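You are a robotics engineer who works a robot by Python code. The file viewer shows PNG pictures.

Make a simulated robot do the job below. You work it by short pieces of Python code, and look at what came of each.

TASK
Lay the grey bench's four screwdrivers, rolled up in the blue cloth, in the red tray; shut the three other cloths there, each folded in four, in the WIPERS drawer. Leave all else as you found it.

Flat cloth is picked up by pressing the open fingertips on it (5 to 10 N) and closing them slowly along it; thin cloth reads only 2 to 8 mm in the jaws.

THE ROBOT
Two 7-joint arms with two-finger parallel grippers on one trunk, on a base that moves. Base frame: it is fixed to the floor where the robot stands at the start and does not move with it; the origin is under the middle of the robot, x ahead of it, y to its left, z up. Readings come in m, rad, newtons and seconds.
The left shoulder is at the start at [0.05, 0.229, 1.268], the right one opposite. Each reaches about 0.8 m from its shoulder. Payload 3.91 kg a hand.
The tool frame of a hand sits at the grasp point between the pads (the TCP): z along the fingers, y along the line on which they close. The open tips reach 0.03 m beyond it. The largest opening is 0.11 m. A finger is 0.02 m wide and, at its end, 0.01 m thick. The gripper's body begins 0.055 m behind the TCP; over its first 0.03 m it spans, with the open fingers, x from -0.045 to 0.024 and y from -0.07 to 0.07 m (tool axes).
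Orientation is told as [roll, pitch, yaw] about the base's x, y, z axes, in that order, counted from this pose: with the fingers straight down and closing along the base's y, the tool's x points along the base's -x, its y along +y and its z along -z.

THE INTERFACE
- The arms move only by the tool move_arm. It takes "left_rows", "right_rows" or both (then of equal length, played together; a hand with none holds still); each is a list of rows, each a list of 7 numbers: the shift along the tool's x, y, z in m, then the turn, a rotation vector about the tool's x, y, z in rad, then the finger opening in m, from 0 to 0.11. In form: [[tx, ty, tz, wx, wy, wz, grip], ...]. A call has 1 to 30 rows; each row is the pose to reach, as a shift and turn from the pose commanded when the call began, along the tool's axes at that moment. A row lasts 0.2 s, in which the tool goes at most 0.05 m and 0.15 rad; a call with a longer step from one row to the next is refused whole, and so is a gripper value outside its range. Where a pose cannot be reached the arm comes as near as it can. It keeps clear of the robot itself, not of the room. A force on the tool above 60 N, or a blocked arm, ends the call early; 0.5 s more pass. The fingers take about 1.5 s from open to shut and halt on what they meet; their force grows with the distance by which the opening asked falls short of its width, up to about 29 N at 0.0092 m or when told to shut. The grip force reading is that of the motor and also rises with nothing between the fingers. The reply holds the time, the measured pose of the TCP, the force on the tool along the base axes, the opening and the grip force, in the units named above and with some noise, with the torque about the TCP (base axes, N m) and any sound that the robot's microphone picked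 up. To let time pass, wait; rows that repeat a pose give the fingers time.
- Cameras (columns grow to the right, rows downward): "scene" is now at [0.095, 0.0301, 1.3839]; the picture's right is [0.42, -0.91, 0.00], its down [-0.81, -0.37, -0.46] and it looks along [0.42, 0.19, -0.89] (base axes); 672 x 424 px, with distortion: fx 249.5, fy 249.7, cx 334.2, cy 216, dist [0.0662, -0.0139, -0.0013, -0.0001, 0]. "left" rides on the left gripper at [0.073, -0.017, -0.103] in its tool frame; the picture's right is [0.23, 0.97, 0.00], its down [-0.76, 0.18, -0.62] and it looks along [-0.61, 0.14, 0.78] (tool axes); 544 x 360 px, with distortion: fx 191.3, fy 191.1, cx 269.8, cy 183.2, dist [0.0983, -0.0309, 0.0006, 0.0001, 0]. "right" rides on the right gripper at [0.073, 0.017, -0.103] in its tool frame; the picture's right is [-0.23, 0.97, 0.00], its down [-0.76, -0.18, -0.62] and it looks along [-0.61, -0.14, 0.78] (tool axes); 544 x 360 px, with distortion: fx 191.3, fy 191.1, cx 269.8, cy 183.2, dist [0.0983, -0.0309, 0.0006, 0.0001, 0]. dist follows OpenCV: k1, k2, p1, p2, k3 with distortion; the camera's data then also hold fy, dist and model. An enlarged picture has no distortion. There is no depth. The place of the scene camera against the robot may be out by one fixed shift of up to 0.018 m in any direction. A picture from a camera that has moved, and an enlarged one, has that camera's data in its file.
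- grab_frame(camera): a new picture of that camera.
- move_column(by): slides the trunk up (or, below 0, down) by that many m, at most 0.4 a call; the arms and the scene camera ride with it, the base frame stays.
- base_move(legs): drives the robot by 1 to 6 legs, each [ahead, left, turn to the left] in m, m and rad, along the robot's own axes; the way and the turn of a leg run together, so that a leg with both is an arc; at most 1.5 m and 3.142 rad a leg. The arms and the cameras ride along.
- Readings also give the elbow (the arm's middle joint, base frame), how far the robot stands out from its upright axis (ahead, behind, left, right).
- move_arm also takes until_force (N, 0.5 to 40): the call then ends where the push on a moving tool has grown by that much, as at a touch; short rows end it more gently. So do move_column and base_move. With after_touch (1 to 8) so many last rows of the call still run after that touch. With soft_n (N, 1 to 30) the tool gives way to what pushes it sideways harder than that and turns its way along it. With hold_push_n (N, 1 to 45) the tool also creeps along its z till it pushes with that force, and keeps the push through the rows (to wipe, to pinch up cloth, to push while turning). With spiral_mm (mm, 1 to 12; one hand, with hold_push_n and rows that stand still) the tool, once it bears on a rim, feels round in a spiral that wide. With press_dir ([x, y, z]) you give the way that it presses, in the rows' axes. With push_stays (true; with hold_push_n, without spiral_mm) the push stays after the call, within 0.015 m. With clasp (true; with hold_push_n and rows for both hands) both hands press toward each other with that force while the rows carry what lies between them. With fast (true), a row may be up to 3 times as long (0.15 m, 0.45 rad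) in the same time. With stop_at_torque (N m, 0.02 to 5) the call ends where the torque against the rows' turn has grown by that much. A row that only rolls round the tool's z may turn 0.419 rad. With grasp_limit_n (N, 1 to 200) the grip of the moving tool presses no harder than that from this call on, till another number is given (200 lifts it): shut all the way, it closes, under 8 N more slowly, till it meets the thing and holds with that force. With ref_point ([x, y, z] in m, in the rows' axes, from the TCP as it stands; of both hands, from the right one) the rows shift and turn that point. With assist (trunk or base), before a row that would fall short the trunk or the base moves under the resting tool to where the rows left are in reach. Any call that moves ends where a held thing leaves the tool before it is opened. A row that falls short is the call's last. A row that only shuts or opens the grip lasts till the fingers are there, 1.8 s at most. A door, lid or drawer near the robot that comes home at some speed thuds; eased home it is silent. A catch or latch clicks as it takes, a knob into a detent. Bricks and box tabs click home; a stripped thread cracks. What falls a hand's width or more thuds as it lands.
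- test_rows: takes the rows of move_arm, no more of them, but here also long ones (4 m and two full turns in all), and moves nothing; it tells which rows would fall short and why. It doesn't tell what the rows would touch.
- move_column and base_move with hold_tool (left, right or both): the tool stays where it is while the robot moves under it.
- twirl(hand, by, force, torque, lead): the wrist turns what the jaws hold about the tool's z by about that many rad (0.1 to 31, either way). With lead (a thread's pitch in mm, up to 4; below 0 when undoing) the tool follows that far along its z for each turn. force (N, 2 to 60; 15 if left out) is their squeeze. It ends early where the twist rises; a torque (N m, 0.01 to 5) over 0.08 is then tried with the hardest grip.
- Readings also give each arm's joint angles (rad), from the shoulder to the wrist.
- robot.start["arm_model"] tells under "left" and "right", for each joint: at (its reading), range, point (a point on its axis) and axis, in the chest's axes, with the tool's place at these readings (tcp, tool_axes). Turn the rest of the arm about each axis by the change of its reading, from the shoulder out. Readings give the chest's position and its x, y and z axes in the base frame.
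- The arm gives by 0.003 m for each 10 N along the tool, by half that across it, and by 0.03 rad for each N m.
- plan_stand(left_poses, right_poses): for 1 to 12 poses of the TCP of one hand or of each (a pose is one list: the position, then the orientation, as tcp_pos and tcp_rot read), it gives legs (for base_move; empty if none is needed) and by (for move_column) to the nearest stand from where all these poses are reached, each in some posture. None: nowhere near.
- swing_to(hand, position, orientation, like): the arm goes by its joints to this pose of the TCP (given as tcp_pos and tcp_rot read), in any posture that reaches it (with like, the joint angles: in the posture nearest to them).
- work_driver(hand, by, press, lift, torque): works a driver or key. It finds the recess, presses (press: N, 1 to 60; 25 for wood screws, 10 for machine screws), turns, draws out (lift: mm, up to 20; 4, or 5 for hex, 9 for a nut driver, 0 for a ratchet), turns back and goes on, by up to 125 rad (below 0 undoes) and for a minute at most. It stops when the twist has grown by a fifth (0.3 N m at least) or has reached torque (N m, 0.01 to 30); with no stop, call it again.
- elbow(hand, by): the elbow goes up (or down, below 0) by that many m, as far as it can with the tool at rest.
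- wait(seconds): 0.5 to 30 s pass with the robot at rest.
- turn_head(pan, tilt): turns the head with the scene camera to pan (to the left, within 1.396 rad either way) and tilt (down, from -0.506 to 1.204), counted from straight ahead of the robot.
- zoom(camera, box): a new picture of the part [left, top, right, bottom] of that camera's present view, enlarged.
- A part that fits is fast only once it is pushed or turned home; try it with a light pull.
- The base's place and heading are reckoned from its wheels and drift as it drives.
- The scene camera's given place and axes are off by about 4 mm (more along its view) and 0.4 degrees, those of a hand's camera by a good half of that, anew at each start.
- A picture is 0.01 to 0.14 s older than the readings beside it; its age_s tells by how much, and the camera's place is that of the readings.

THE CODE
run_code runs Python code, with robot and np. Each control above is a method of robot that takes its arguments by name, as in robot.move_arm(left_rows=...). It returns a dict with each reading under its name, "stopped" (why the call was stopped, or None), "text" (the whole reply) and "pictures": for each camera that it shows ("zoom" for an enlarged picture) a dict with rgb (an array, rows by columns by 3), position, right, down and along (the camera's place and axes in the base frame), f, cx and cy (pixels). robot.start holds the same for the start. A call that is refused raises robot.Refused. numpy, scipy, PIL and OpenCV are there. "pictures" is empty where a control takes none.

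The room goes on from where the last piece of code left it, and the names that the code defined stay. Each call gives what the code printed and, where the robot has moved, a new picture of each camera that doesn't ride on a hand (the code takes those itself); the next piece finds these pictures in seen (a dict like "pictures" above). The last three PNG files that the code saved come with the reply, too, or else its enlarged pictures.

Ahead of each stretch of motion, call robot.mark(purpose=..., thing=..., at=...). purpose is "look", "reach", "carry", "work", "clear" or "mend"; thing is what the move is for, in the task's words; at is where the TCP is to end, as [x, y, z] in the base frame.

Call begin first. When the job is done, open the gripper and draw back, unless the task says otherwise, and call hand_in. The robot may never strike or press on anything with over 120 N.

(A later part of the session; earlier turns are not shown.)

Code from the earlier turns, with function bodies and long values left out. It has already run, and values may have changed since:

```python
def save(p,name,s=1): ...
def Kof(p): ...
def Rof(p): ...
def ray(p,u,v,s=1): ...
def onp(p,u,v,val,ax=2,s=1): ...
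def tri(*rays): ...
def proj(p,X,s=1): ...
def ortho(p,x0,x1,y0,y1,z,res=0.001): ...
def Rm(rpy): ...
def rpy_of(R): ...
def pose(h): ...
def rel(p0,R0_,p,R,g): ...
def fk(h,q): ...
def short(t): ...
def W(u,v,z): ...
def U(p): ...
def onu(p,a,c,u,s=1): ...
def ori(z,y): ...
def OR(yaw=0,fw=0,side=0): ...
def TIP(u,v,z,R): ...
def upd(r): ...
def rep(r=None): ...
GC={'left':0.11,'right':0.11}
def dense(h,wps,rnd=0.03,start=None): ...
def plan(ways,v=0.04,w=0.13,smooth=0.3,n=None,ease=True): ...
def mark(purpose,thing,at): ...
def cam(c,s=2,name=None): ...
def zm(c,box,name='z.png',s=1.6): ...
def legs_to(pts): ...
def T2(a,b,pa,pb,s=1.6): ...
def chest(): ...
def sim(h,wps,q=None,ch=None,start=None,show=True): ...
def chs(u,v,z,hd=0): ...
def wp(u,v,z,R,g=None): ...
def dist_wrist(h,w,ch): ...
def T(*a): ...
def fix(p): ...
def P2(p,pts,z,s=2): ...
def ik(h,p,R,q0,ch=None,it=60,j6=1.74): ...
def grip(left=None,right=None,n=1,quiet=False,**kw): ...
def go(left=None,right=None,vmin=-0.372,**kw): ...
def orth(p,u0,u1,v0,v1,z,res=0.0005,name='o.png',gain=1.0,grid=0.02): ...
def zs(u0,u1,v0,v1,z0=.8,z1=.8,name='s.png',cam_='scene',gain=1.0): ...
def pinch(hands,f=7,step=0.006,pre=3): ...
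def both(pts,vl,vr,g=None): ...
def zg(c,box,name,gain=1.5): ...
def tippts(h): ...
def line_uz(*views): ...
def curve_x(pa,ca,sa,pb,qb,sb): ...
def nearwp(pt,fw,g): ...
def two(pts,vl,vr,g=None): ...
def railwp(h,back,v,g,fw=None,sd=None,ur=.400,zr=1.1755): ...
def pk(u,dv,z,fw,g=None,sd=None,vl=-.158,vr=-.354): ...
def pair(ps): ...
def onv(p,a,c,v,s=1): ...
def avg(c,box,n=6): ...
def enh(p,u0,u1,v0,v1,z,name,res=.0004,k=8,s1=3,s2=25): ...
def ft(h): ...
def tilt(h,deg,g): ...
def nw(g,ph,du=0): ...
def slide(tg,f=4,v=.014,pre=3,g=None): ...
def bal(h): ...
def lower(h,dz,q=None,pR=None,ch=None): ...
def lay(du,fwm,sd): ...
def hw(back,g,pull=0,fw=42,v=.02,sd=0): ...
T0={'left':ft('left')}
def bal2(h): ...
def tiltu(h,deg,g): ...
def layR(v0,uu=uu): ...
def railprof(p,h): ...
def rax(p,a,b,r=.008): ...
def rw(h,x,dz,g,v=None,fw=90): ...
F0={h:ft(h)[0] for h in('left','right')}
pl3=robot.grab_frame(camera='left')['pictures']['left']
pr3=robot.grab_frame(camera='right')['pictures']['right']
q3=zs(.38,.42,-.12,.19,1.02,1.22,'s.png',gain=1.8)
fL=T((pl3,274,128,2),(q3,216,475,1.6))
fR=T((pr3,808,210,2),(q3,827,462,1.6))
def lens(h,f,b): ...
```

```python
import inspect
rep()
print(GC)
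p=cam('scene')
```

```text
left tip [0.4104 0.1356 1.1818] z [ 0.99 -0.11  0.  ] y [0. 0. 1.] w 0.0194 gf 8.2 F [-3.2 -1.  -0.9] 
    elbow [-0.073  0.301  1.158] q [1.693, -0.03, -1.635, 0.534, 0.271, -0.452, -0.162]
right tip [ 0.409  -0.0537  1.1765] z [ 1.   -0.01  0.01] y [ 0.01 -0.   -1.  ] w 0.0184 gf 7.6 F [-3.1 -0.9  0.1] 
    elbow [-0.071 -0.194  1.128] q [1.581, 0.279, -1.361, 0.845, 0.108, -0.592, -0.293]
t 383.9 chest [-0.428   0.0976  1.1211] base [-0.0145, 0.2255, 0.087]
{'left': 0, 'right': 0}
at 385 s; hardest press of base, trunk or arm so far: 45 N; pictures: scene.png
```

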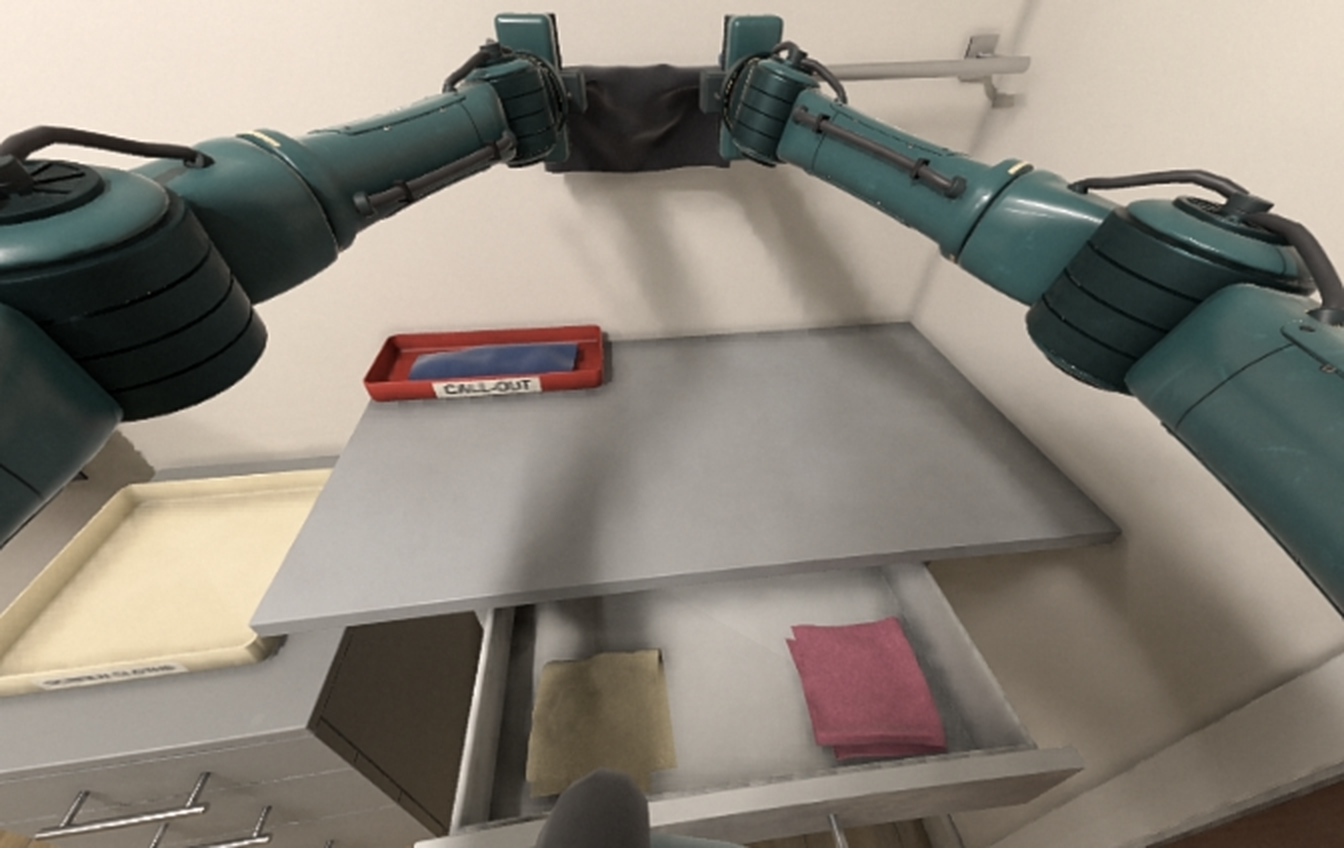

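```python
a=cam('left');b=cam('right')
```

```text
at 385 s; hardest press of base, trunk or arm so far: 45 N; pictures: left.png, right.png
```

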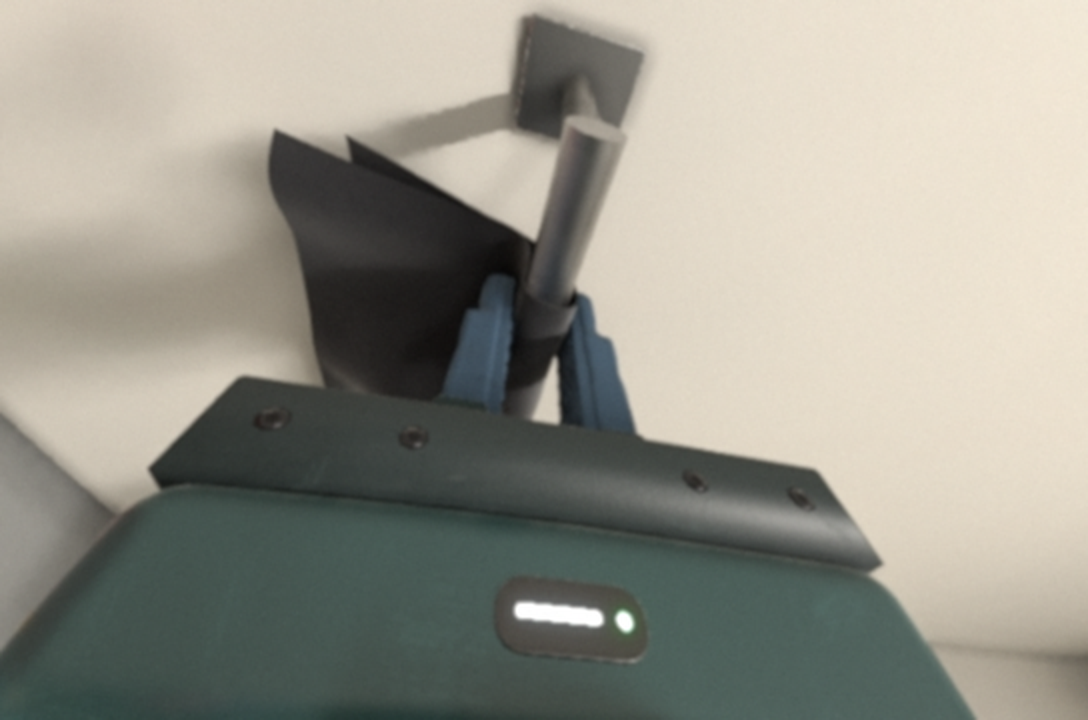

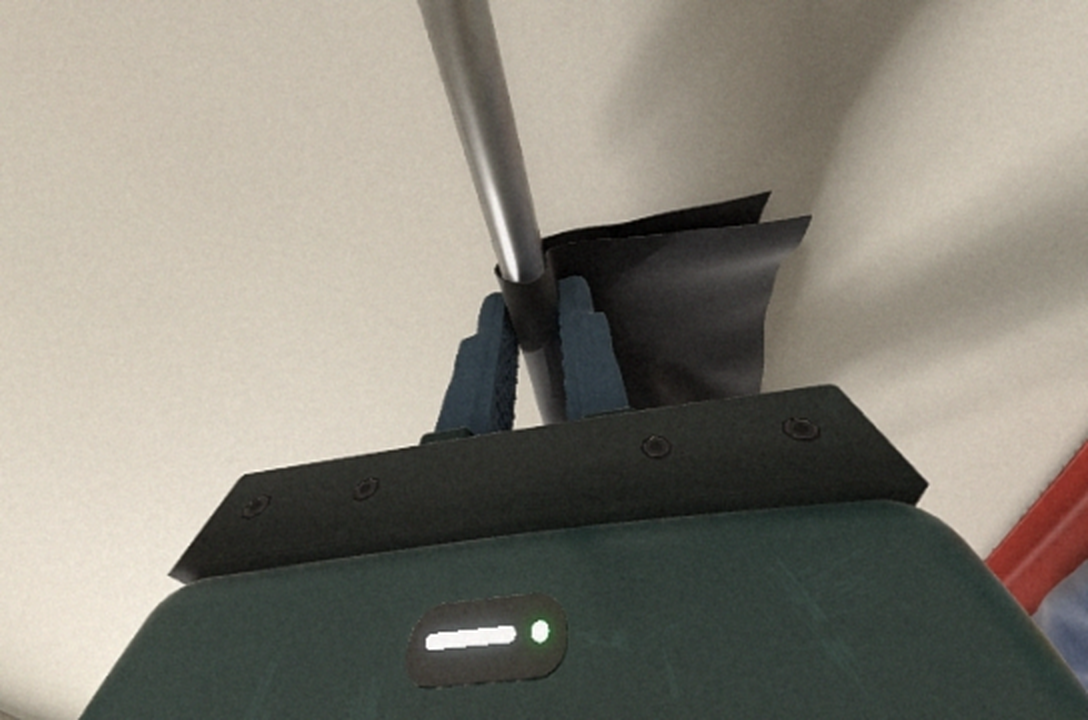

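```python
L=[rw('left',-.019,0,0)];R=[rw('right',-.020,0,0)]
mark('work','black cloth',L[-1][0])
r=go(left=L,right=R,v=.0019,hold=2,grasp_limit_n=9)
a=cam('left');b=cam('right')
```

```text
stopped: None ['left_mean force: [-0.91, -1.5, -0.65]', 'right_mean force: [-0.29, -0.63, 0.03]', "left joints allow a turn about the tool's z of: [3.665, -4.363]", "right joints allow a turn about the tool's z of: [4.887, -3.665]", 'hardest press of base, trunk or arm so far: 45 N', 'stops so far: 1']
left tip [0.3803 0.1367 1.1817] z [ 0.99 -0.1  -0.  ] y [ 0. -0.  1.] w 0.0092 gf 9.6 F [-0.9 -1.4 -0.9] 
    elbow [-0.072  0.347  1.168] q [1.714, 0.119, -1.66, 0.874, 0.209, -0.642, -0.068]
right tip [ 0.3787 -0.0538  1.1772] z [ 1.    0.   -0.01] y [-0.01  0.   -1.  ] w 0.0023 gf 8.9 F [-0.3 -0.6  0.1] 
    elbow [-0.08  -0.228  1.128] q [1.564, 0.393, -1.365, 1.093, 0.119, -0.719, -0.279]
t 389.6 chest [-0.4274  0.0976  1.126 ] base [-0.0144, 0.2255, 0.087]
at 390 s; hardest press of base, trunk or arm so far: 45 N; pictures: scene, left.png, right.png
```

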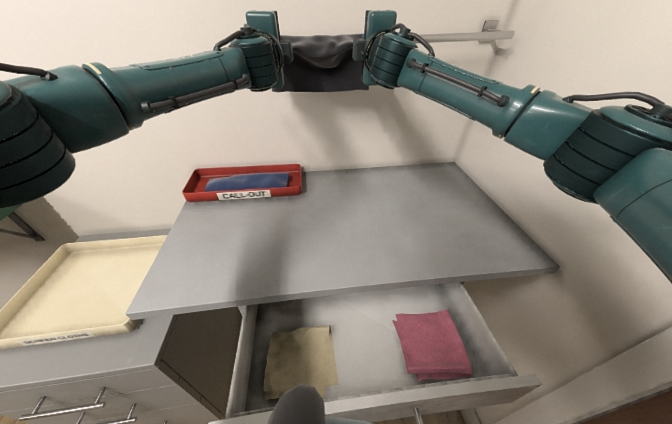

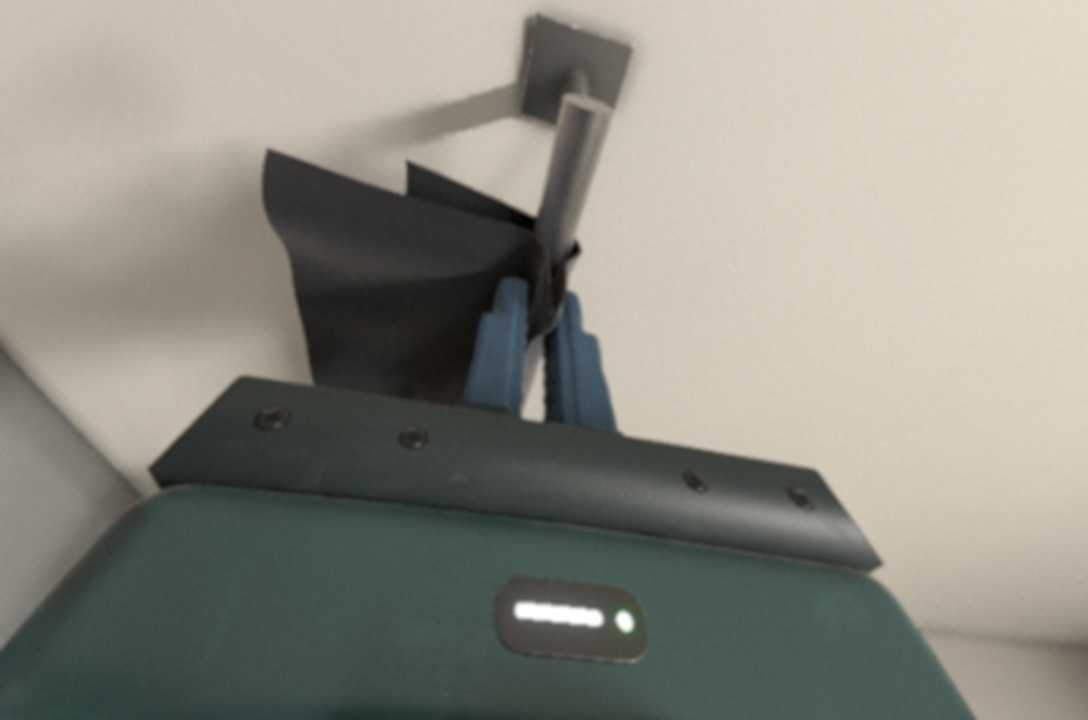

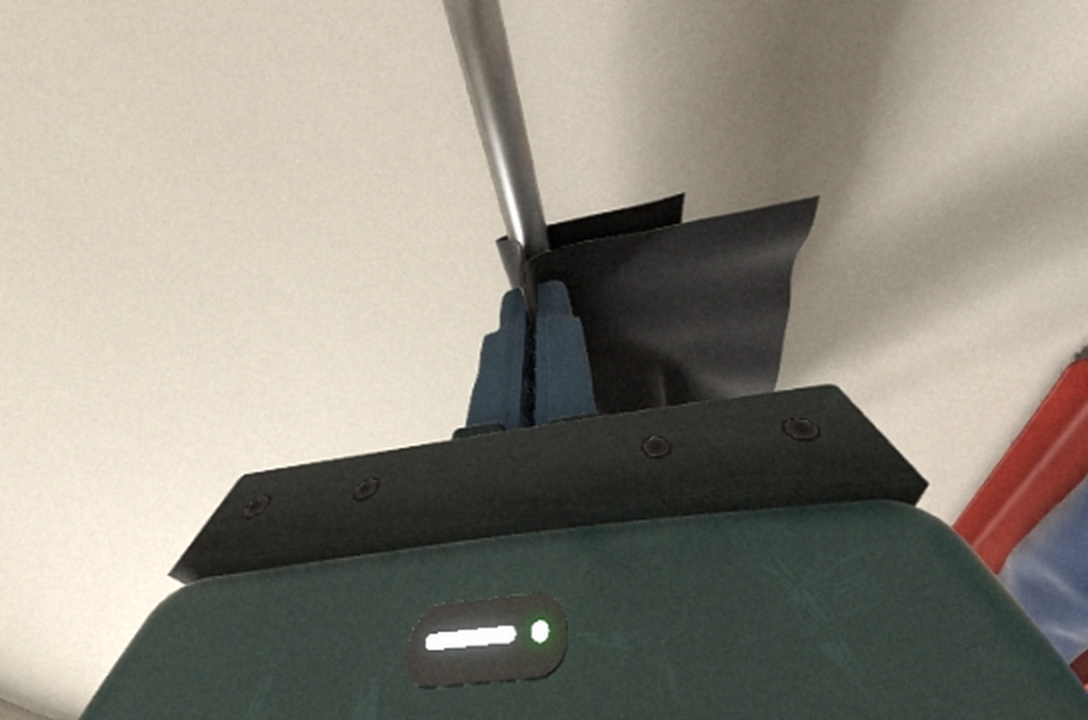

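```python
vl,vr=.139,-.057
pts=[(.372,1.186,90,-6),(.345,1.205,82,-5),(.30,1.212,68,-3),(.258,1.185,50,-1),(.222,1.09,28,0),(.19,.97,10,0)]
L=[wp(u,.137+(vl-.137)*i/5,z+.002,OR(-90,fw,sd),0) for i,(u,z,fw,sd) in enumerate(pts)]
R=[wp(u,-.054+(vr+.054)*i/5,z-.002,OR(90,fw,0),0) for i,(u,z,fw,sd) in enumerate(pts)]
sim('left',L);sim('right',R)
rows=go(left=L,right=R,v=[.006,.015,.02,.025,.03,.03],w=.11,test=True)
```

```text
left err 0.0000 (max 0.0000) elbow [-0.074  0.357  1.172] minv 0.349 q [ 1.73  0.15 -1.66  0.94  0.21 -0.68 -0.07]
left err 0.0000 (max 0.0000) elbow [-0.082  0.369  1.203] minv 0.349 q [ 1.83  0.19 -1.65  1.06  0.53 -0.8  -0.26]
left err 0.0000 (max 0.0000) elbow [-0.092  0.375  1.234] minv 0.349 q [ 1.93  0.21 -1.6   1.14  0.89 -1.04 -0.47]
left err 0.0000 (max 0.0000) elbow [-0.095  0.364  1.244] minv 0.349 q [ 1.96  0.18 -1.54  1.08  1.18 -1.29 -0.63]
left err 0.0000 (max 0.0000) elbow [-0.083  0.35   1.215] minv 0.349 q [ 1.86  0.13 -1.52  0.99  1.39 -1.48 -0.72]
left err 0.0000 (max 0.0000) elbow [-0.071  0.339  1.159] minv 0.339 q [ 1.68  0.09 -1.54  0.9   1.5  -1.54 -0.78]
right err 0.0000 (max 0.0000) elbow [-0.082 -0.234  1.13 ] minv -0.234 q [ 1.57  0.41 -1.36  1.13  0.12 -0.74 -0.28]
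right err 0.0002 (max 0.0002) elbow [-0.089 -0.249  1.157] minv -0.249 q [ 1.67  0.46 -1.37  1.24  0.42 -0.89 -0.46]
right err 0.0000 (max 0.0000) elbow [-0.098 -0.258  1.187] minv -0.258 q [ 1.77  0.5  -1.34  1.33  0.76 -1.13 -0.65]
right err 0.0000 (max 0.0000) elbow [-0.1   -0.254  1.201] minv -0.258 q [ 1.82  0.48 -1.31  1.29  1.05 -1.38 -0.77]
right err 0.0000 (max 0.0000) elbow [-0.091 -0.245  1.178] minv -0.258 q [ 1.73  0.45 -1.32  1.22  1.26 -1.57 -0.83]
right err 0.0000 (max 0.0000) elbow [-0.083 -0.237  1.13 ] minv -0.258 q [ 1.57  0.42 -1.36  1.14  1.37 -1.63 -0.86]
19 rows every row is in reach
at 390 s; hardest press of base, trunk or arm so far: 45 N; pictures: scene
```

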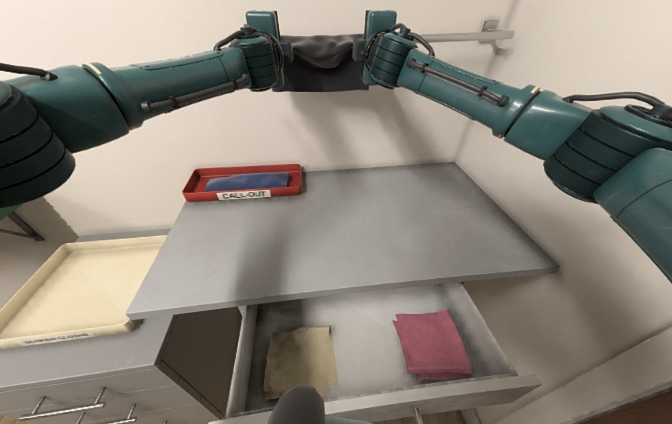

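```python
mark('carry','black cloth',L[-1][0])
r=go(left=L,right=R,v=[.003,.011,.014,.018,.026,.028],w=.09,grasp_limit_n=200)
a=cam('left');b=cam('right');s=zs(.1,.3,-.15,.23,.8,1.02,'s.png',gain=1.5)
```

```text
stopped: None ["left joints allow a turn about the tool's z of: [2.094, -3.84]", "right joints allow a turn about the tool's z of: [4.014, -2.094]", 'hardest press of base, trunk or arm so far: 45 N', 'stops so far: 1']
left tip [0.1905 0.1383 0.9719] z [ 0.18 -0.   -0.98] y [ 0.98 -0.    0.18] w 0.0023 gf 11.9 F [-0.5 -1.5 -0.2] 
    elbow [-0.071  0.34   1.159] q [1.677, 0.094, -1.545, 0.899, 1.504, -1.538, -0.775]
right tip [ 0.1911 -0.0576  0.9672] z [ 0.18  0.   -0.98] y [-0.98 -0.   -0.18] w 0.0022 gf 29.0 F [-0.2  0.4  0. ] 
    elbow [-0.084 -0.237  1.129] q [1.567, 0.424, -1.36, 1.141, 1.363, -1.621, -0.871]
t 395.6 chest [-0.4275  0.0976  1.1259] base [-0.0145, 0.2255, 0.087]
at 396 s; hardest press of base, trunk or arm so far: 45 N; pictures: scene, left.png, right.png, s.png
```

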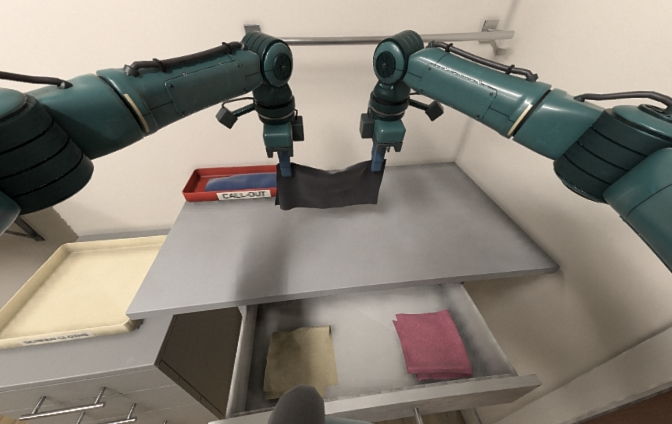

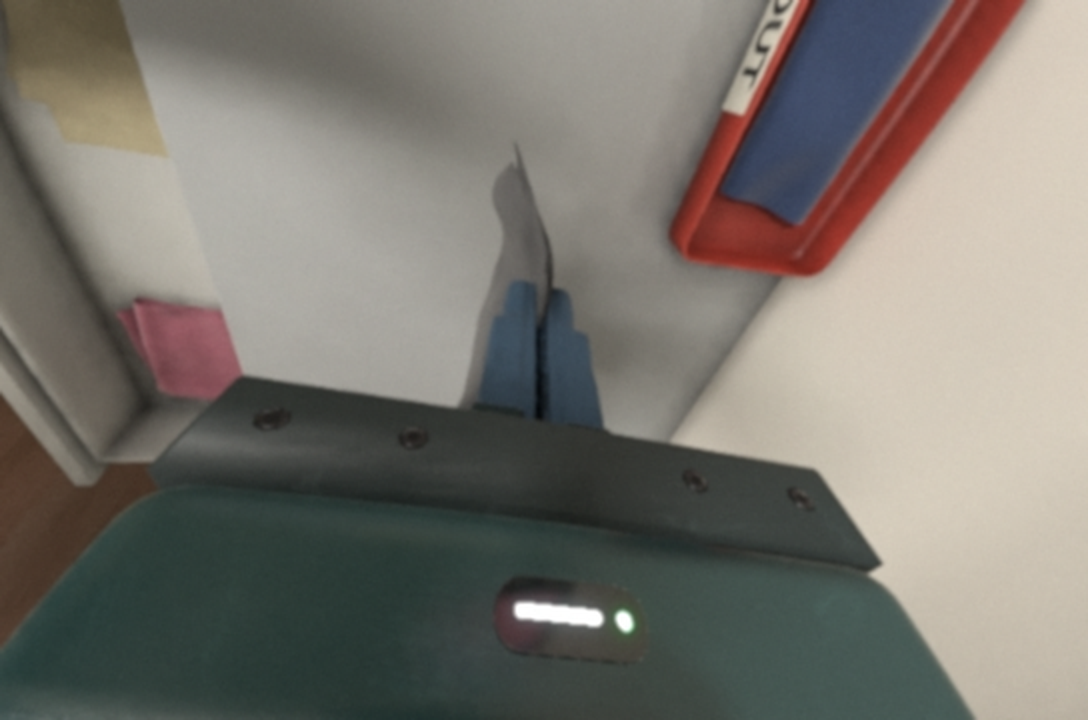

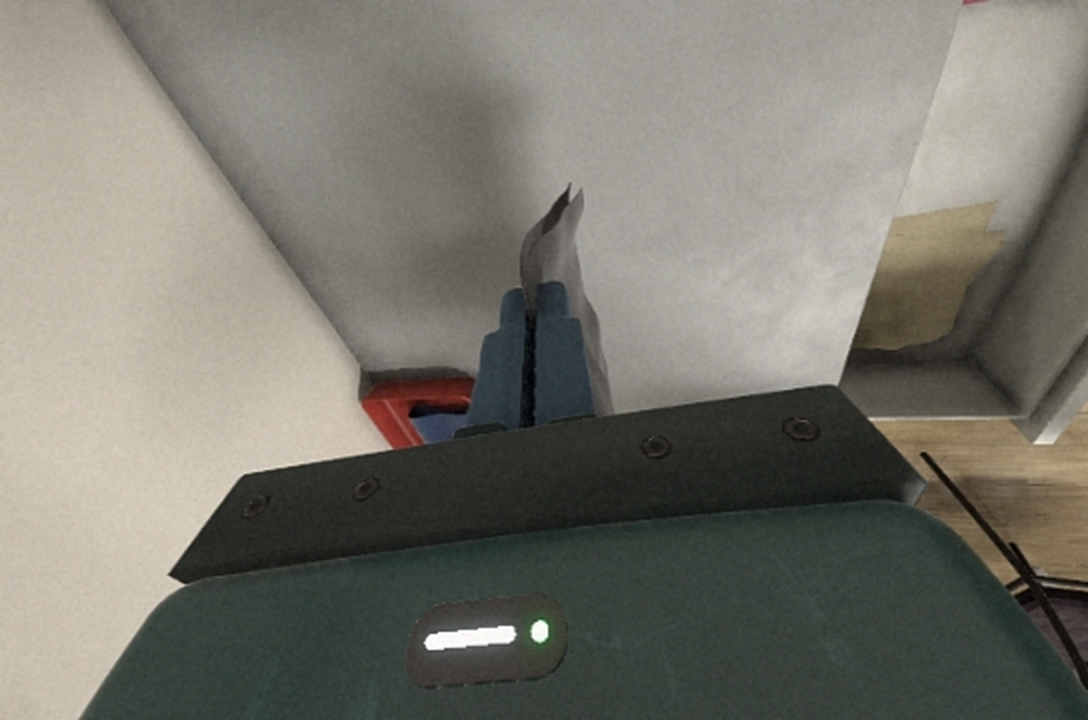

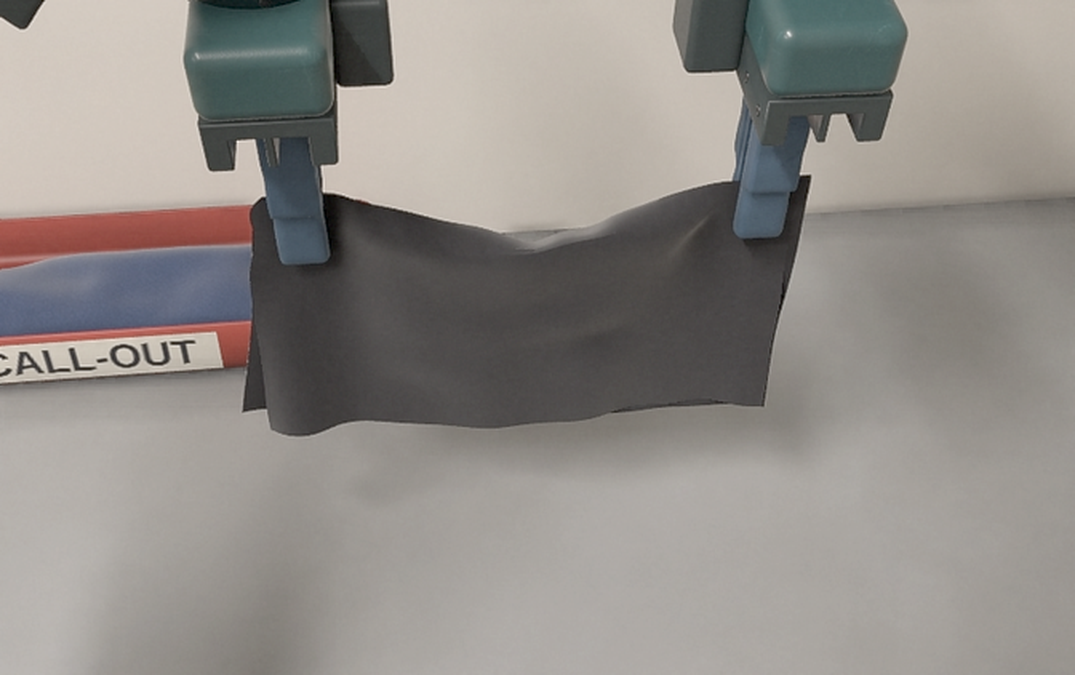

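```python
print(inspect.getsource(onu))
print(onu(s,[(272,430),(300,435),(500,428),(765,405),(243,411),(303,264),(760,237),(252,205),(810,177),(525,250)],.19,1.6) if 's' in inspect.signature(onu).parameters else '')
```

```text
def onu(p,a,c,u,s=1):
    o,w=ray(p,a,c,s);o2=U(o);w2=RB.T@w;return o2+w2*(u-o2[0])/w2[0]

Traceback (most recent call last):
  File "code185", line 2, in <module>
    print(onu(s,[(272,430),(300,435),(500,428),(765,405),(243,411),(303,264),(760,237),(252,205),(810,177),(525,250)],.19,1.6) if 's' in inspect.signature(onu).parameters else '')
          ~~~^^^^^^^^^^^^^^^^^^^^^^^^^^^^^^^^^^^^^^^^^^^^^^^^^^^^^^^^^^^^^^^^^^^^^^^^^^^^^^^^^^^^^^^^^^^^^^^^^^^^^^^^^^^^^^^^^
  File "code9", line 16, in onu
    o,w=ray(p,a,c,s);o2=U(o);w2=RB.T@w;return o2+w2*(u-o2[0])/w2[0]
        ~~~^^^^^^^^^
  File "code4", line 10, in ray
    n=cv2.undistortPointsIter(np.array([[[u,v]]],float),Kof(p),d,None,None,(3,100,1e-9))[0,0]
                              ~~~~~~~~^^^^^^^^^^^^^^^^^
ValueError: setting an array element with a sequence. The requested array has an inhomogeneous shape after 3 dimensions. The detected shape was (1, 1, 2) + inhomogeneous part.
at 396 s; hardest press of base, trunk or arm so far: 45 N; pictures: none, as the robot has not moved
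```

```python
for a_,c_ in [(272,430),(300,435),(500,428),(765,405),(243,411),(303,264),(760,237),(252,205),(810,177),(525,250)]:
    print((a_,c_),onu(s,a_,c_,.187,1.6).round(4))
pts=[(.165,.915,13),(.147,.893,16),(.108,.851,20),(.080,.822,23),(.068,.811,23)]
post=[(.059,.817,23,.022),(.044,.834,22,.035),(.05,.875,12,.035)]
vl,vr=.140,-.059
L=[wp(u,vl,z+.002,OR(-90,fw)) for u,z,fw in pts];R=[wp(u,vr,z-.001,OR(90,fw)) for u,z,fw in pts]
L2=[wp(u,vl,z+.002,OR(-90,fw),g) for u,z,fw,g in post];R2=[wp(u,vr,z-.001,OR(90,fw),g) for u,z,fw,g in post]
sim('left',L+L2);sim('right',R+R2)
rows=go(left=L,right=R,v=[.02,.014,.014,.012,.008],test=True)
```

```text
(272, 430) [0.187  0.1669 0.8699]
(300, 435) [0.187  0.1541 0.8656]
(500, 428) [0.187  0.057  0.8611]
(765, 405) [ 0.187  -0.0761  0.8638]
(243, 411) [0.187  0.1787 0.8827]
(303, 264) [0.187  0.1407 0.9615]
(760, 237) [ 0.187  -0.0625  0.9614]
(252, 205) [0.187  0.1581 0.9917]
(810, 177) [ 0.187  -0.0815  0.9902]
(525, 250) [0.187  0.0435 0.9619]
left err 0.0002 (max 0.0002) elbow [-0.073  0.375  1.134] minv 0.345 q [ 1.6   0.21 -1.6   1.18  1.42 -1.43 -0.6 ]
left err 0.0001 (max 0.0001) elbow [-0.076  0.392  1.125] minv 0.345 q [ 1.57  0.27 -1.63  1.34  1.34 -1.38 -0.47]
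left err 0.0000 (max 0.0000) elbow [-0.082  0.414  1.107] minv 0.345 q [ 1.52  0.34 -1.71  1.58  1.18 -1.31 -0.26]
left err 0.0001 (max 0.0001) elbow [-0.086  0.422  1.092] minv 0.345 q [ 1.47  0.37 -1.76  1.71  1.03 -1.29 -0.11]
left err 0.0000 (max 0.0000) elbow [-0.087  0.424  1.086] minv 0.345 q [ 1.45  0.37 -1.78  1.75  1.   -1.29 -0.07]
left err 0.0000 (max 0.0000) elbow [-0.088  0.427  1.089] minv 0.345 q [ 1.46  0.38 -1.78  1.79  1.   -1.32 -0.04]
left err 0.0000 (max 0.0000) elbow [-0.088  0.431  1.098] minv 0.345 q [ 1.49  0.39 -1.76  1.85  1.04 -1.36 -0.02]
left err 0.0000 (max 0.0000) elbow [-0.085  0.426  1.119] minv 0.345 q [ 1.55  0.38 -1.65  1.72  1.33 -1.44 -0.21]
right err 0.0002 (max 0.0002) elbow [-0.098 -0.269  1.1  ] minv -0.269 q [ 1.46  0.53 -1.39  1.38  1.29 -1.52 -0.73]
right err 0.0001 (max 0.0001) elbow [-0.109 -0.287  1.088] minv -0.287 q [ 1.42  0.6  -1.42  1.53  1.22 -1.46 -0.64]
right err 0.0000 (max 0.0002) elbow [-0.13  -0.312  1.066] minv -0.312 q [ 1.32  0.69 -1.47  1.76  1.07 -1.39 -0.47]
right err 0.0001 (max 0.0001) elbow [-0.144 -0.325  1.052] minv -0.325 q [ 1.25  0.75 -1.51  1.89  0.92 -1.34 -0.36]
right err 0.0000 (max 0.0000) elbow [-0.148 -0.328  1.047] minv -0.328 q [ 1.23  0.76 -1.53  1.92  0.89 -1.33 -0.32]
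right err 0.0000 (max 0.0000) elbow [-0.151 -0.331  1.049] minv -0.331 q [ 1.23  0.77 -1.52  1.97  0.89 -1.36 -0.31]
right err 0.0000 (max 0.0000) elbow [-0.153 -0.336  1.056] minv -0.336 q [ 1.26  0.8  -1.51  2.03  0.94 -1.41 -0.29]
right err 0.0000 (max 0.0000) elbow [-0.137 -0.324  1.078] minv -0.336 q [ 1.36  0.74 -1.43  1.9   1.23 -1.53 -0.42]
17 rows every row is in reach
at 396 s; hardest press of base, trunk or arm so far: 45 N; pictures: scene
```

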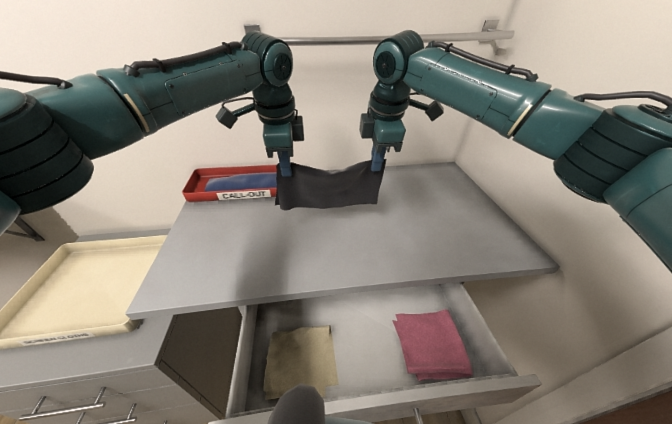

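```python
pts=[(.172,.915,14),(.153,.893,18),(.113,.851,24),(.085,.822,29),(.072,.811,30)]
post=[(.063,.816,30,.020),(.044,.834,28,.035),(.05,.875,14,.035)]
L=[wp(u,vl,z+.002,OR(-90,fw)) for u,z,fw in pts];R=[wp(u,vr,z-.001,OR(90,fw)) for u,z,fw in pts]
L2=[wp(u,vl,z+.002,OR(-90,fw),g) for u,z,fw,g in post];R2=[wp(u,vr,z-.001,OR(90,fw),g) for u,z,fw,g in post]
q,vm=sim('right',R+R2,show=False);print(vm)
t=robot.test_rows(**plan({'left':L+L2,'right':R+R2},v=.03))['text'];print(t)
assert vm>-.368 and 'fall short' not in t
mark('work','black cloth',L[-1][0])
r=go(left=L,right=R,v=[.02,.014,.014,.012,.008])
s=zs(0,.22,-.15,.23,.8,.86,'s.png',gain=1.5)
```

```text
-0.3414548264272514
every row is in reach
stopped: None ["left joints allow a turn about the tool's z of: [3.491, -4.014]", "right joints allow a turn about the tool's z of: [4.363, -3.316]", 'hardest press of base, trunk or arm so far: 45 N', 'stops so far: 1']
left tip [0.0724 0.1401 0.8124] z [ 0.5  -0.   -0.87] y [0.87 0.   0.5 ] w 0.0023 gf 10.9 F [-0.3 -1.2 -0.5] 
    elbow [-0.088  0.425  1.084] q [1.445, 0.375, -1.824, 1.808, 0.838, -1.29, 0.042]
right tip [ 0.0716 -0.0593  0.8105] z [ 0.5   0.   -0.87] y [-0.87 -0.   -0.5 ] w 0.0022 gf 28.8 F [0.  0.2 0.1] 
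    elbow [-0.155 -0.333  1.041] q [1.196, 0.782, -1.545, 1.986, 0.724, -1.307, -0.246]
t 400.0 chest [-0.4273  0.0977  1.1265] base [-0.0144, 0.2255, 0.087]
at 400 s; hardest press of base, trunk or arm so far: 45 N; pictures: scene, s.png
```

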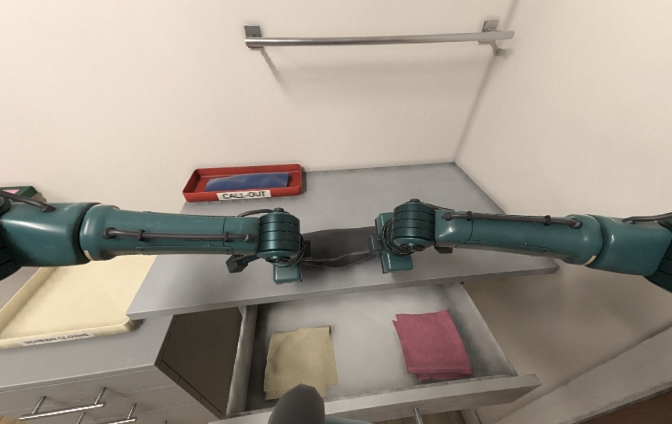

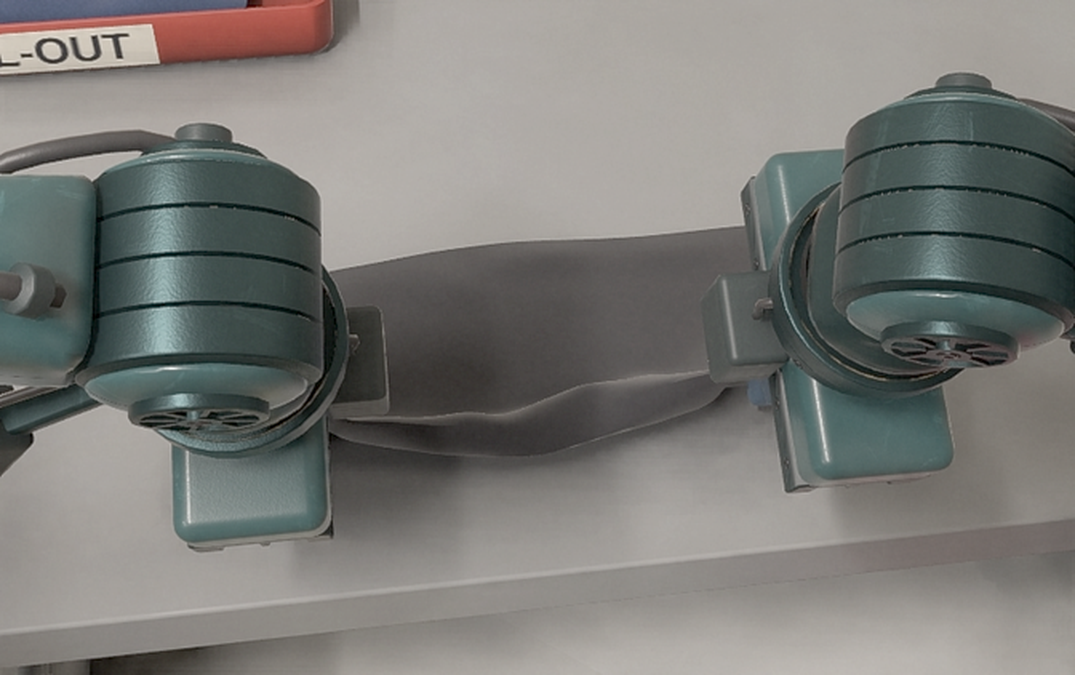

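```python
post=[(.063,.816,30,.020),(.042,.836,28,.035)]
L2=[wp(u,vl,z+.002,OR(-90,fw),g) for u,z,fw,g in post];R2=[wp(u,vr,z-.001,OR(90,fw),g) for u,z,fw,g in post]
L3=L2+[wp(.035,.16,.875,OR(-90,20),.035),wp(.01,.24,.91,OR(-90,14),.03),wp(-.03,.30,.93,OR(-90,10),.026)]
R3=R2+[wp(.045,-.05,.872,OR(76,16),.042),wp(.075,-.01,.892,OR(38,6),.052),wp(.10,.035,.888,OR(0,0),.058)]
sim('left',L3);sim('right',R3)
mark('clear','black cloth',R3[-1][0])
r=go(left=L3,right=R3,v=[.004,.009,.025,.035,.035],w=.125)
s=zs(0,.22,-.15,.23,.8,.83,'s.png',gain=1.5);b=cam('right')
```

```text
left err 0.0000 (max 0.0000) elbow [-0.088  0.427  1.087] minv 0.426 q [ 1.45  0.38 -1.82  1.85  0.84 -1.32  0.06]
left err 0.0000 (max 0.0000) elbow [-0.089  0.432  1.098] minv 0.426 q [ 1.49  0.4  -1.79  1.93  0.91 -1.37  0.08]
left err 0.0002 (max 0.0002) elbow [-0.095  0.453  1.121] minv 0.426 q [ 1.56  0.47 -1.71  1.93  1.16 -1.41 -0.07]
left err 0.0000 (max 0.0000) elbow [-0.14   0.524  1.14 ] minv 0.426 q [ 1.63  0.74 -1.65  2.06  1.36 -1.45 -0.24]
left err 0.0002 (max 0.0002) elbow [-0.192  0.574  1.146] minv 0.426 q [ 1.68  0.97 -1.62  2.2   1.48 -1.51 -0.35]
right err 0.0000 (max 0.0000) elbow [-0.158 -0.336  1.042] minv -0.336 q [ 1.2   0.8  -1.55  2.03  0.72 -1.33 -0.23]
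right err 0.0000 (max 0.0000) elbow [-0.16  -0.342  1.052] minv -0.342 q [ 1.23  0.82 -1.52  2.11  0.79 -1.4  -0.22]
right err 0.0000 (max 0.0000) elbow [-0.139 -0.324  1.066] minv -0.342 q [ 1.3   0.74 -1.39  1.97  1.13 -1.54 -0.12]
right err 0.0000 (max 0.0000) elbow [-0.101 -0.264  1.065] minv -0.342 q [ 1.33  0.52 -1.29  1.65  1.28 -1.69  0.42]
right err 0.0002 (max 0.0002) elbow [-0.079 -0.202  1.063] minv -0.342 q [ 1.34  0.3  -1.27  1.34  1.3  -1.74  0.99]
stopped: None ["left joints allow a turn about the tool's z of: [2.618, -3.316]", "right joints allow a turn about the tool's z of: [2.094, -4.014]", 'hardest press of base, trunk or arm so far: 45 N', 'stops so far: 1']
left tip [-0.0298  0.2988  0.9312] z [ 0.17  0.   -0.99] y [ 0.99 -0.    0.17] w 0.0254 gf 0.0 F [-0.2 -1.2 -0.1] 
    elbow [-0.19   0.572  1.145] q [1.67, 0.967, -1.606, 2.192, 1.482, -1.52, -0.354]
right tip [0.0999 0.0349 0.8879] z [-0.   -0.01 -1.  ] y [-0.    1.   -0.01] w 0.0572 gf 0.0 F [-0.1  0.3 -0.1] 
    elbow [-0.08  -0.2    1.061] q [1.33, 0.295, -1.255, 1.333, 1.283, -1.754, 0.984]
t 404.9 chest [-0.4272  0.0975  1.1263] base [-0.0145, 0.2255, 0.087]
at 405 s; hardest press of base, trunk or arm so far: 45 N; pictures: scene, s.png, right.png
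```

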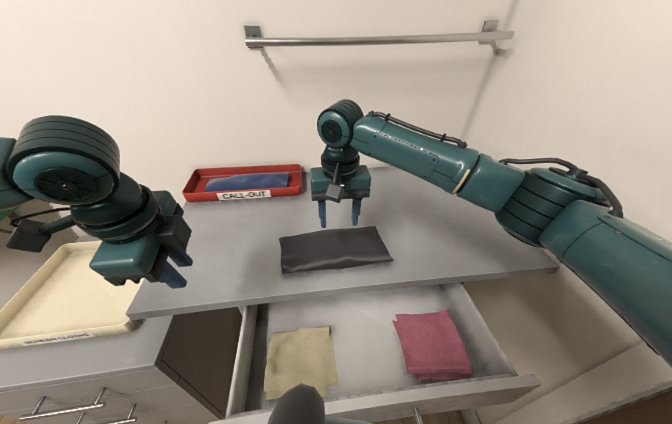

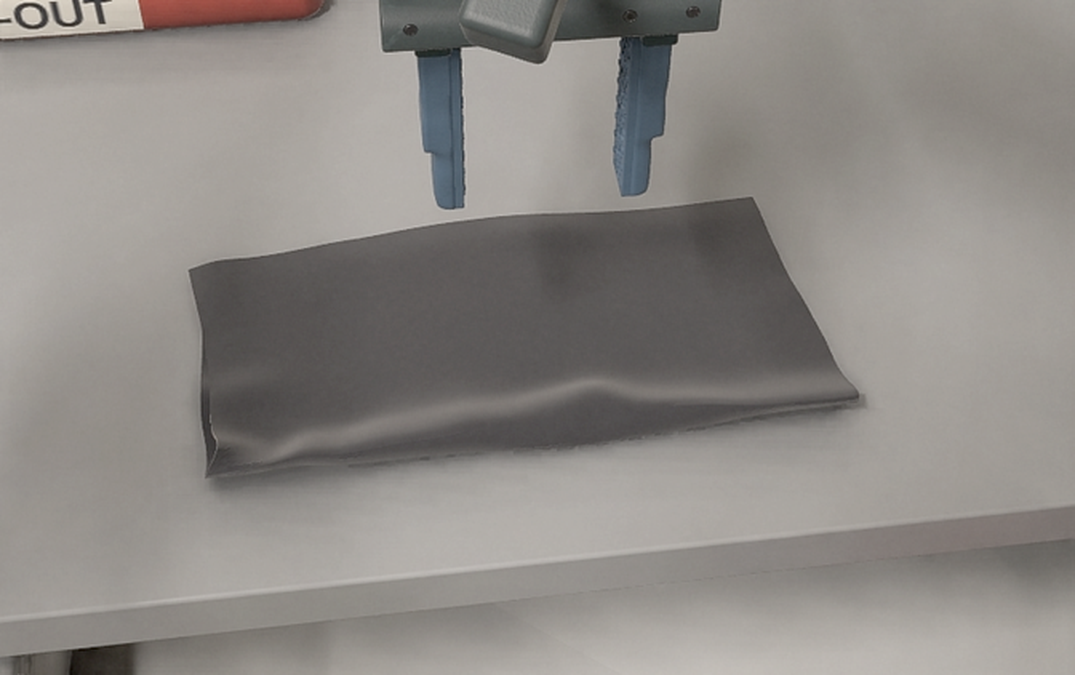

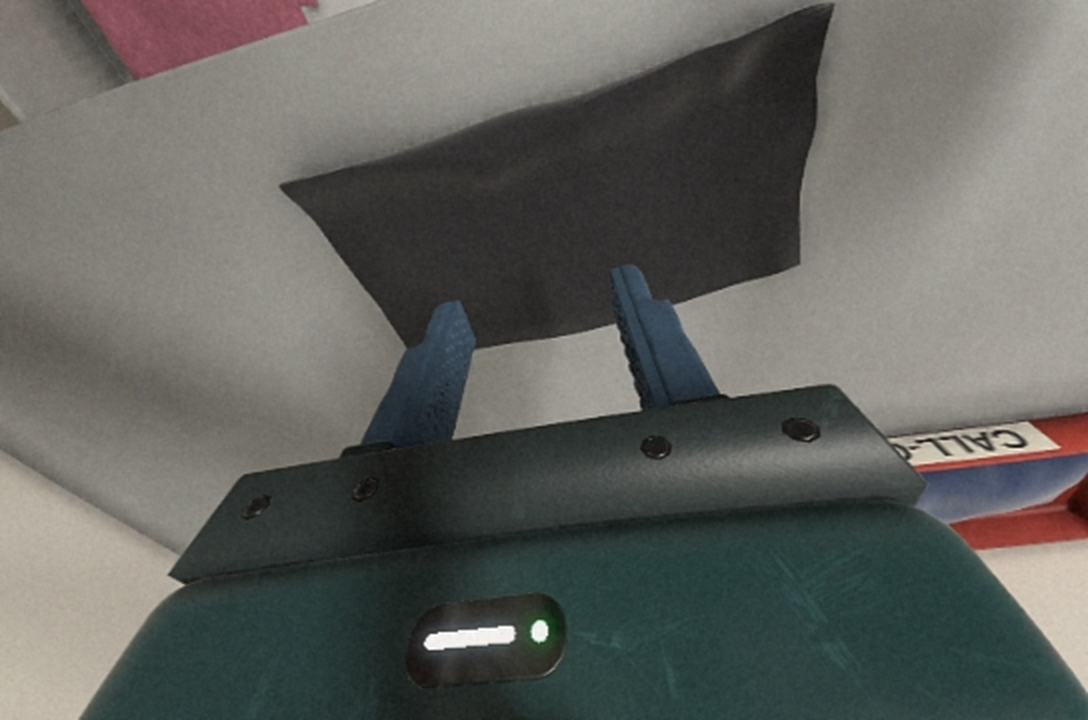

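```python
print(P2(s,[(189,269),(752,197),(861,400),(207,476),(480,218),(540,448),(201,365),(803,295)],.801,1.6))
print(P2(b,[(280,186),(833,4),(800,264),(408,347),(520,343),(540,107),(350,262),(812,150)],.801,2))
```

```text
[[ 0.1561  0.1795  0.801 ]
 [ 0.1734 -0.0749  0.801 ]
 [ 0.0536 -0.0908  0.801 ]
 [ 0.0458  0.1668  0.801 ]
 [ 0.1736  0.0505  0.801 ]
 [ 0.0446  0.0393  0.801 ]
 [ 0.101   0.1717  0.801 ]
 [ 0.1115 -0.0825  0.801 ]]
[[ 0.0518 -0.0918  0.801 ]
 [ 0.0433  0.1688  0.801 ]
 [ 0.1573  0.1777  0.801 ]
 [ 0.1606 -0.0739  0.801 ]
 [ 0.1746  0.0035  0.801 ]
 [ 0.0474  0.0474  0.801 ]
 [ 0.096  -0.0794  0.801 ]
 [ 0.0963  0.1718  0.801 ]]
at 405 s; hardest press of base, trunk or arm so far: 45 N; pictures: none, as the robot has not moved
```

```python
T0['right']=ft('right')
R=[wp(.104,.0448,.83,OR(4),.058),wp(.104,.0448,.8025,OR(4),.058)]
mark('reach','black cloth',R[-1][0])
r=go(right=R,v=[.025,.009],quiet=True)
rep(r)
r=upd(robot.move_arm(right_rows=[[0,0,0,0,0,0,.058]]*4,hold_push_n=7));rep(r)
print(ft('right'),T0['right'],bal2('right'))
b=cam('right')
```

```text
stopped: None ["right joints allow a turn about the tool's z of: [2.793, -3.84]", 'hardest press of base, trunk or arm so far: 45 N', 'stops so far: 1']
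left tip [-0.0306  0.2991  0.9309] z [ 0.17  0.   -0.99] y [ 0.99 -0.    0.17] w 0.0254 gf 0.1 F [ 0.  -1.  -0.3] 
    elbow [-0.19   0.572  1.145] q [1.672, 0.967, -1.606, 2.196, 1.485, -1.522, -0.353]
right tip [0.1042 0.045  0.8026] z [-0. -0. -1.] y [-0.07  1.    0.  ] w 0.0572 gf 0.2 F [-0.2  0.4  0.1] 
    elbow [-0.087 -0.187  1.025] q [1.22, 0.253, -1.335, 1.23, 1.206, -1.588, 0.874]
t 406.8 chest [-0.4275  0.0978  1.1258] base [-0.0145, 0.2255, 0.087]
stopped: None ['left_mean force: [-0.12, -1.09, -0.32]', 'right_mean force: [-0.46, -0.04, 3.95]', "right joints allow a turn about the tool's z of: [2.793, -3.84]", 'hardest press of base, trunk or arm so far: 45 N', 'stops so far: 1']
left tip [-0.031   0.2992  0.9311] z [ 0.17  0.   -0.99] y [ 0.99 -0.    0.17] w 0.0254 gf 0.1 F [-0.5 -0.9 -0.4] 
    elbow [-0.191  0.573  1.145] q [1.672, 0.967, -1.606, 2.196, 1.484, -1.522, -0.353]
right tip [0.1045 0.045  0.7994] z [ 0.  0. -1.] y [-0.07  1.    0.  ] w 0.0574 gf 0.2 F [-1.5 -0.3  9. ] 
    elbow [-0.088 -0.187  1.023] q [1.213, 0.253, -1.337, 1.227, 1.197, -1.58, 0.873]
t 407.7 chest [-0.4282  0.0979  1.1256] base [-0.0145, 0.2255, 0.087]
(array([-1.5266, -0.2819,  9.    ]), array([-0.3466,  0.0572, -0.03  ])) (array([-0.0763,  0.3069, -0.1   ]), array([-0.0315, -0.0176,  0.    ])) -0.032688740175378615
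at 408 s; hardest press of base, trunk or arm so far: 45 N; pictures: scene, right.png
```

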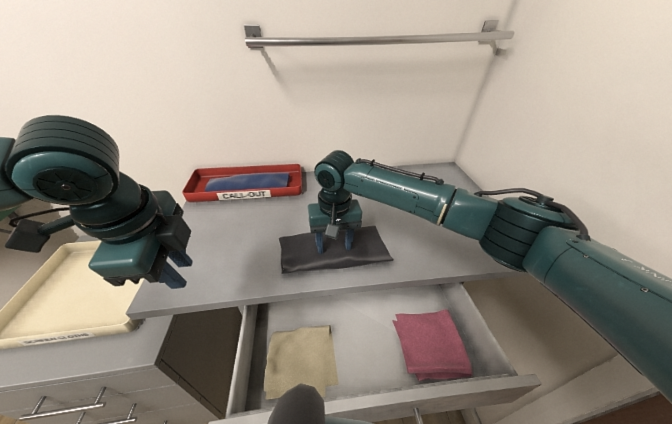

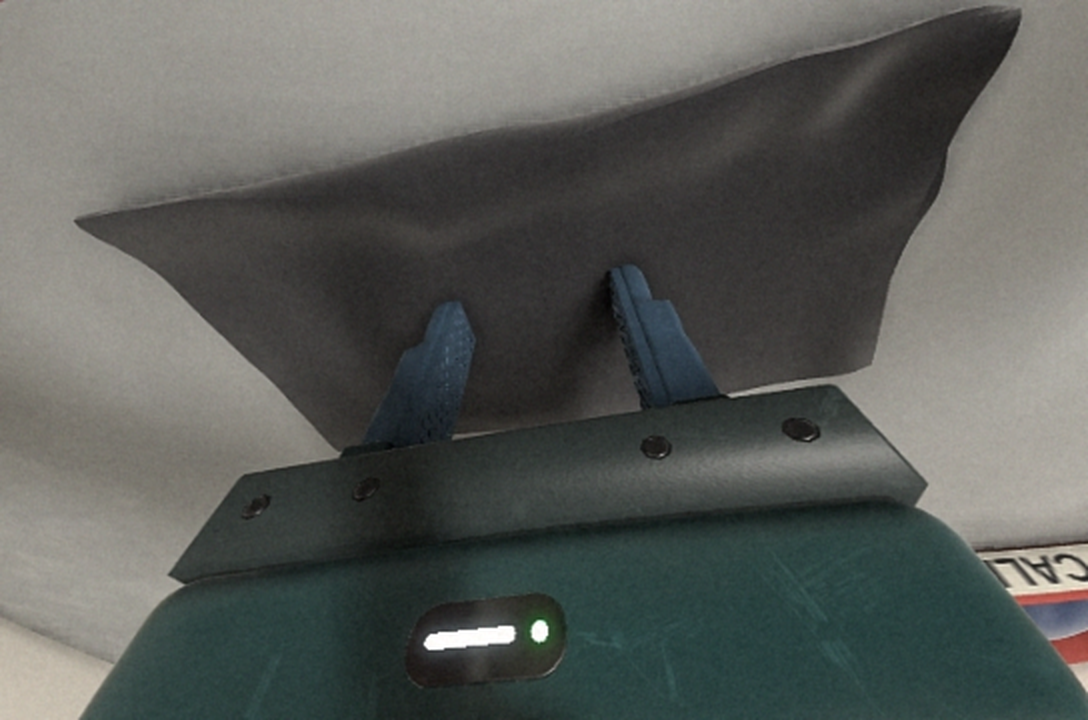

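```python
mark('work','black cloth',pose('right')[0])
row=tiltu('right',-.8,.058)
r=upd(robot.move_arm(right_rows=[row]*3,hold_push_n=7));rep(r)
print(ft('right'),bal2('right'))
```

```text
stopped: None ['left_mean force: [-0.08, -1.06, -0.33]', 'right_mean force: [-0.89, -0.66, 6.52]', "right joints allow a turn about the tool's z of: [2.793, -3.84]", 'hardest press of base, trunk or arm so far: 45 N', 'stops so far: 1']
left tip [-0.031   0.299   0.9312] z [ 0.17  0.   -0.99] y [ 0.99 -0.    0.17] w 0.0254 gf 0.1 F [-0.3 -0.9 -0.4] 
    elbow [-0.19   0.573  1.145] q [1.672, 0.967, -1.606, 2.196, 1.485, -1.522, -0.353]
right tip [0.1046 0.0452 0.7993] z [ 0.   -0.01 -1.  ] y [-0.07  1.   -0.01] w 0.0572 gf 0.0 F [-1.3 -0.9  7.6] 
    elbow [-0.087 -0.186  1.024] q [1.215, 0.248, -1.34, 1.223, 1.194, -1.583, 0.874]
t 408.5 chest [-0.4282  0.0977  1.1255] base [-0.0145, 0.2255, 0.087]
(array([-1.2743, -0.9035,  7.6   ]), array([0.0346, 0.0575, 0.03  ])) 0.013293672527635143
at 409 s; hardest press of base, trunk or arm so far: 45 N; pictures: scene
```

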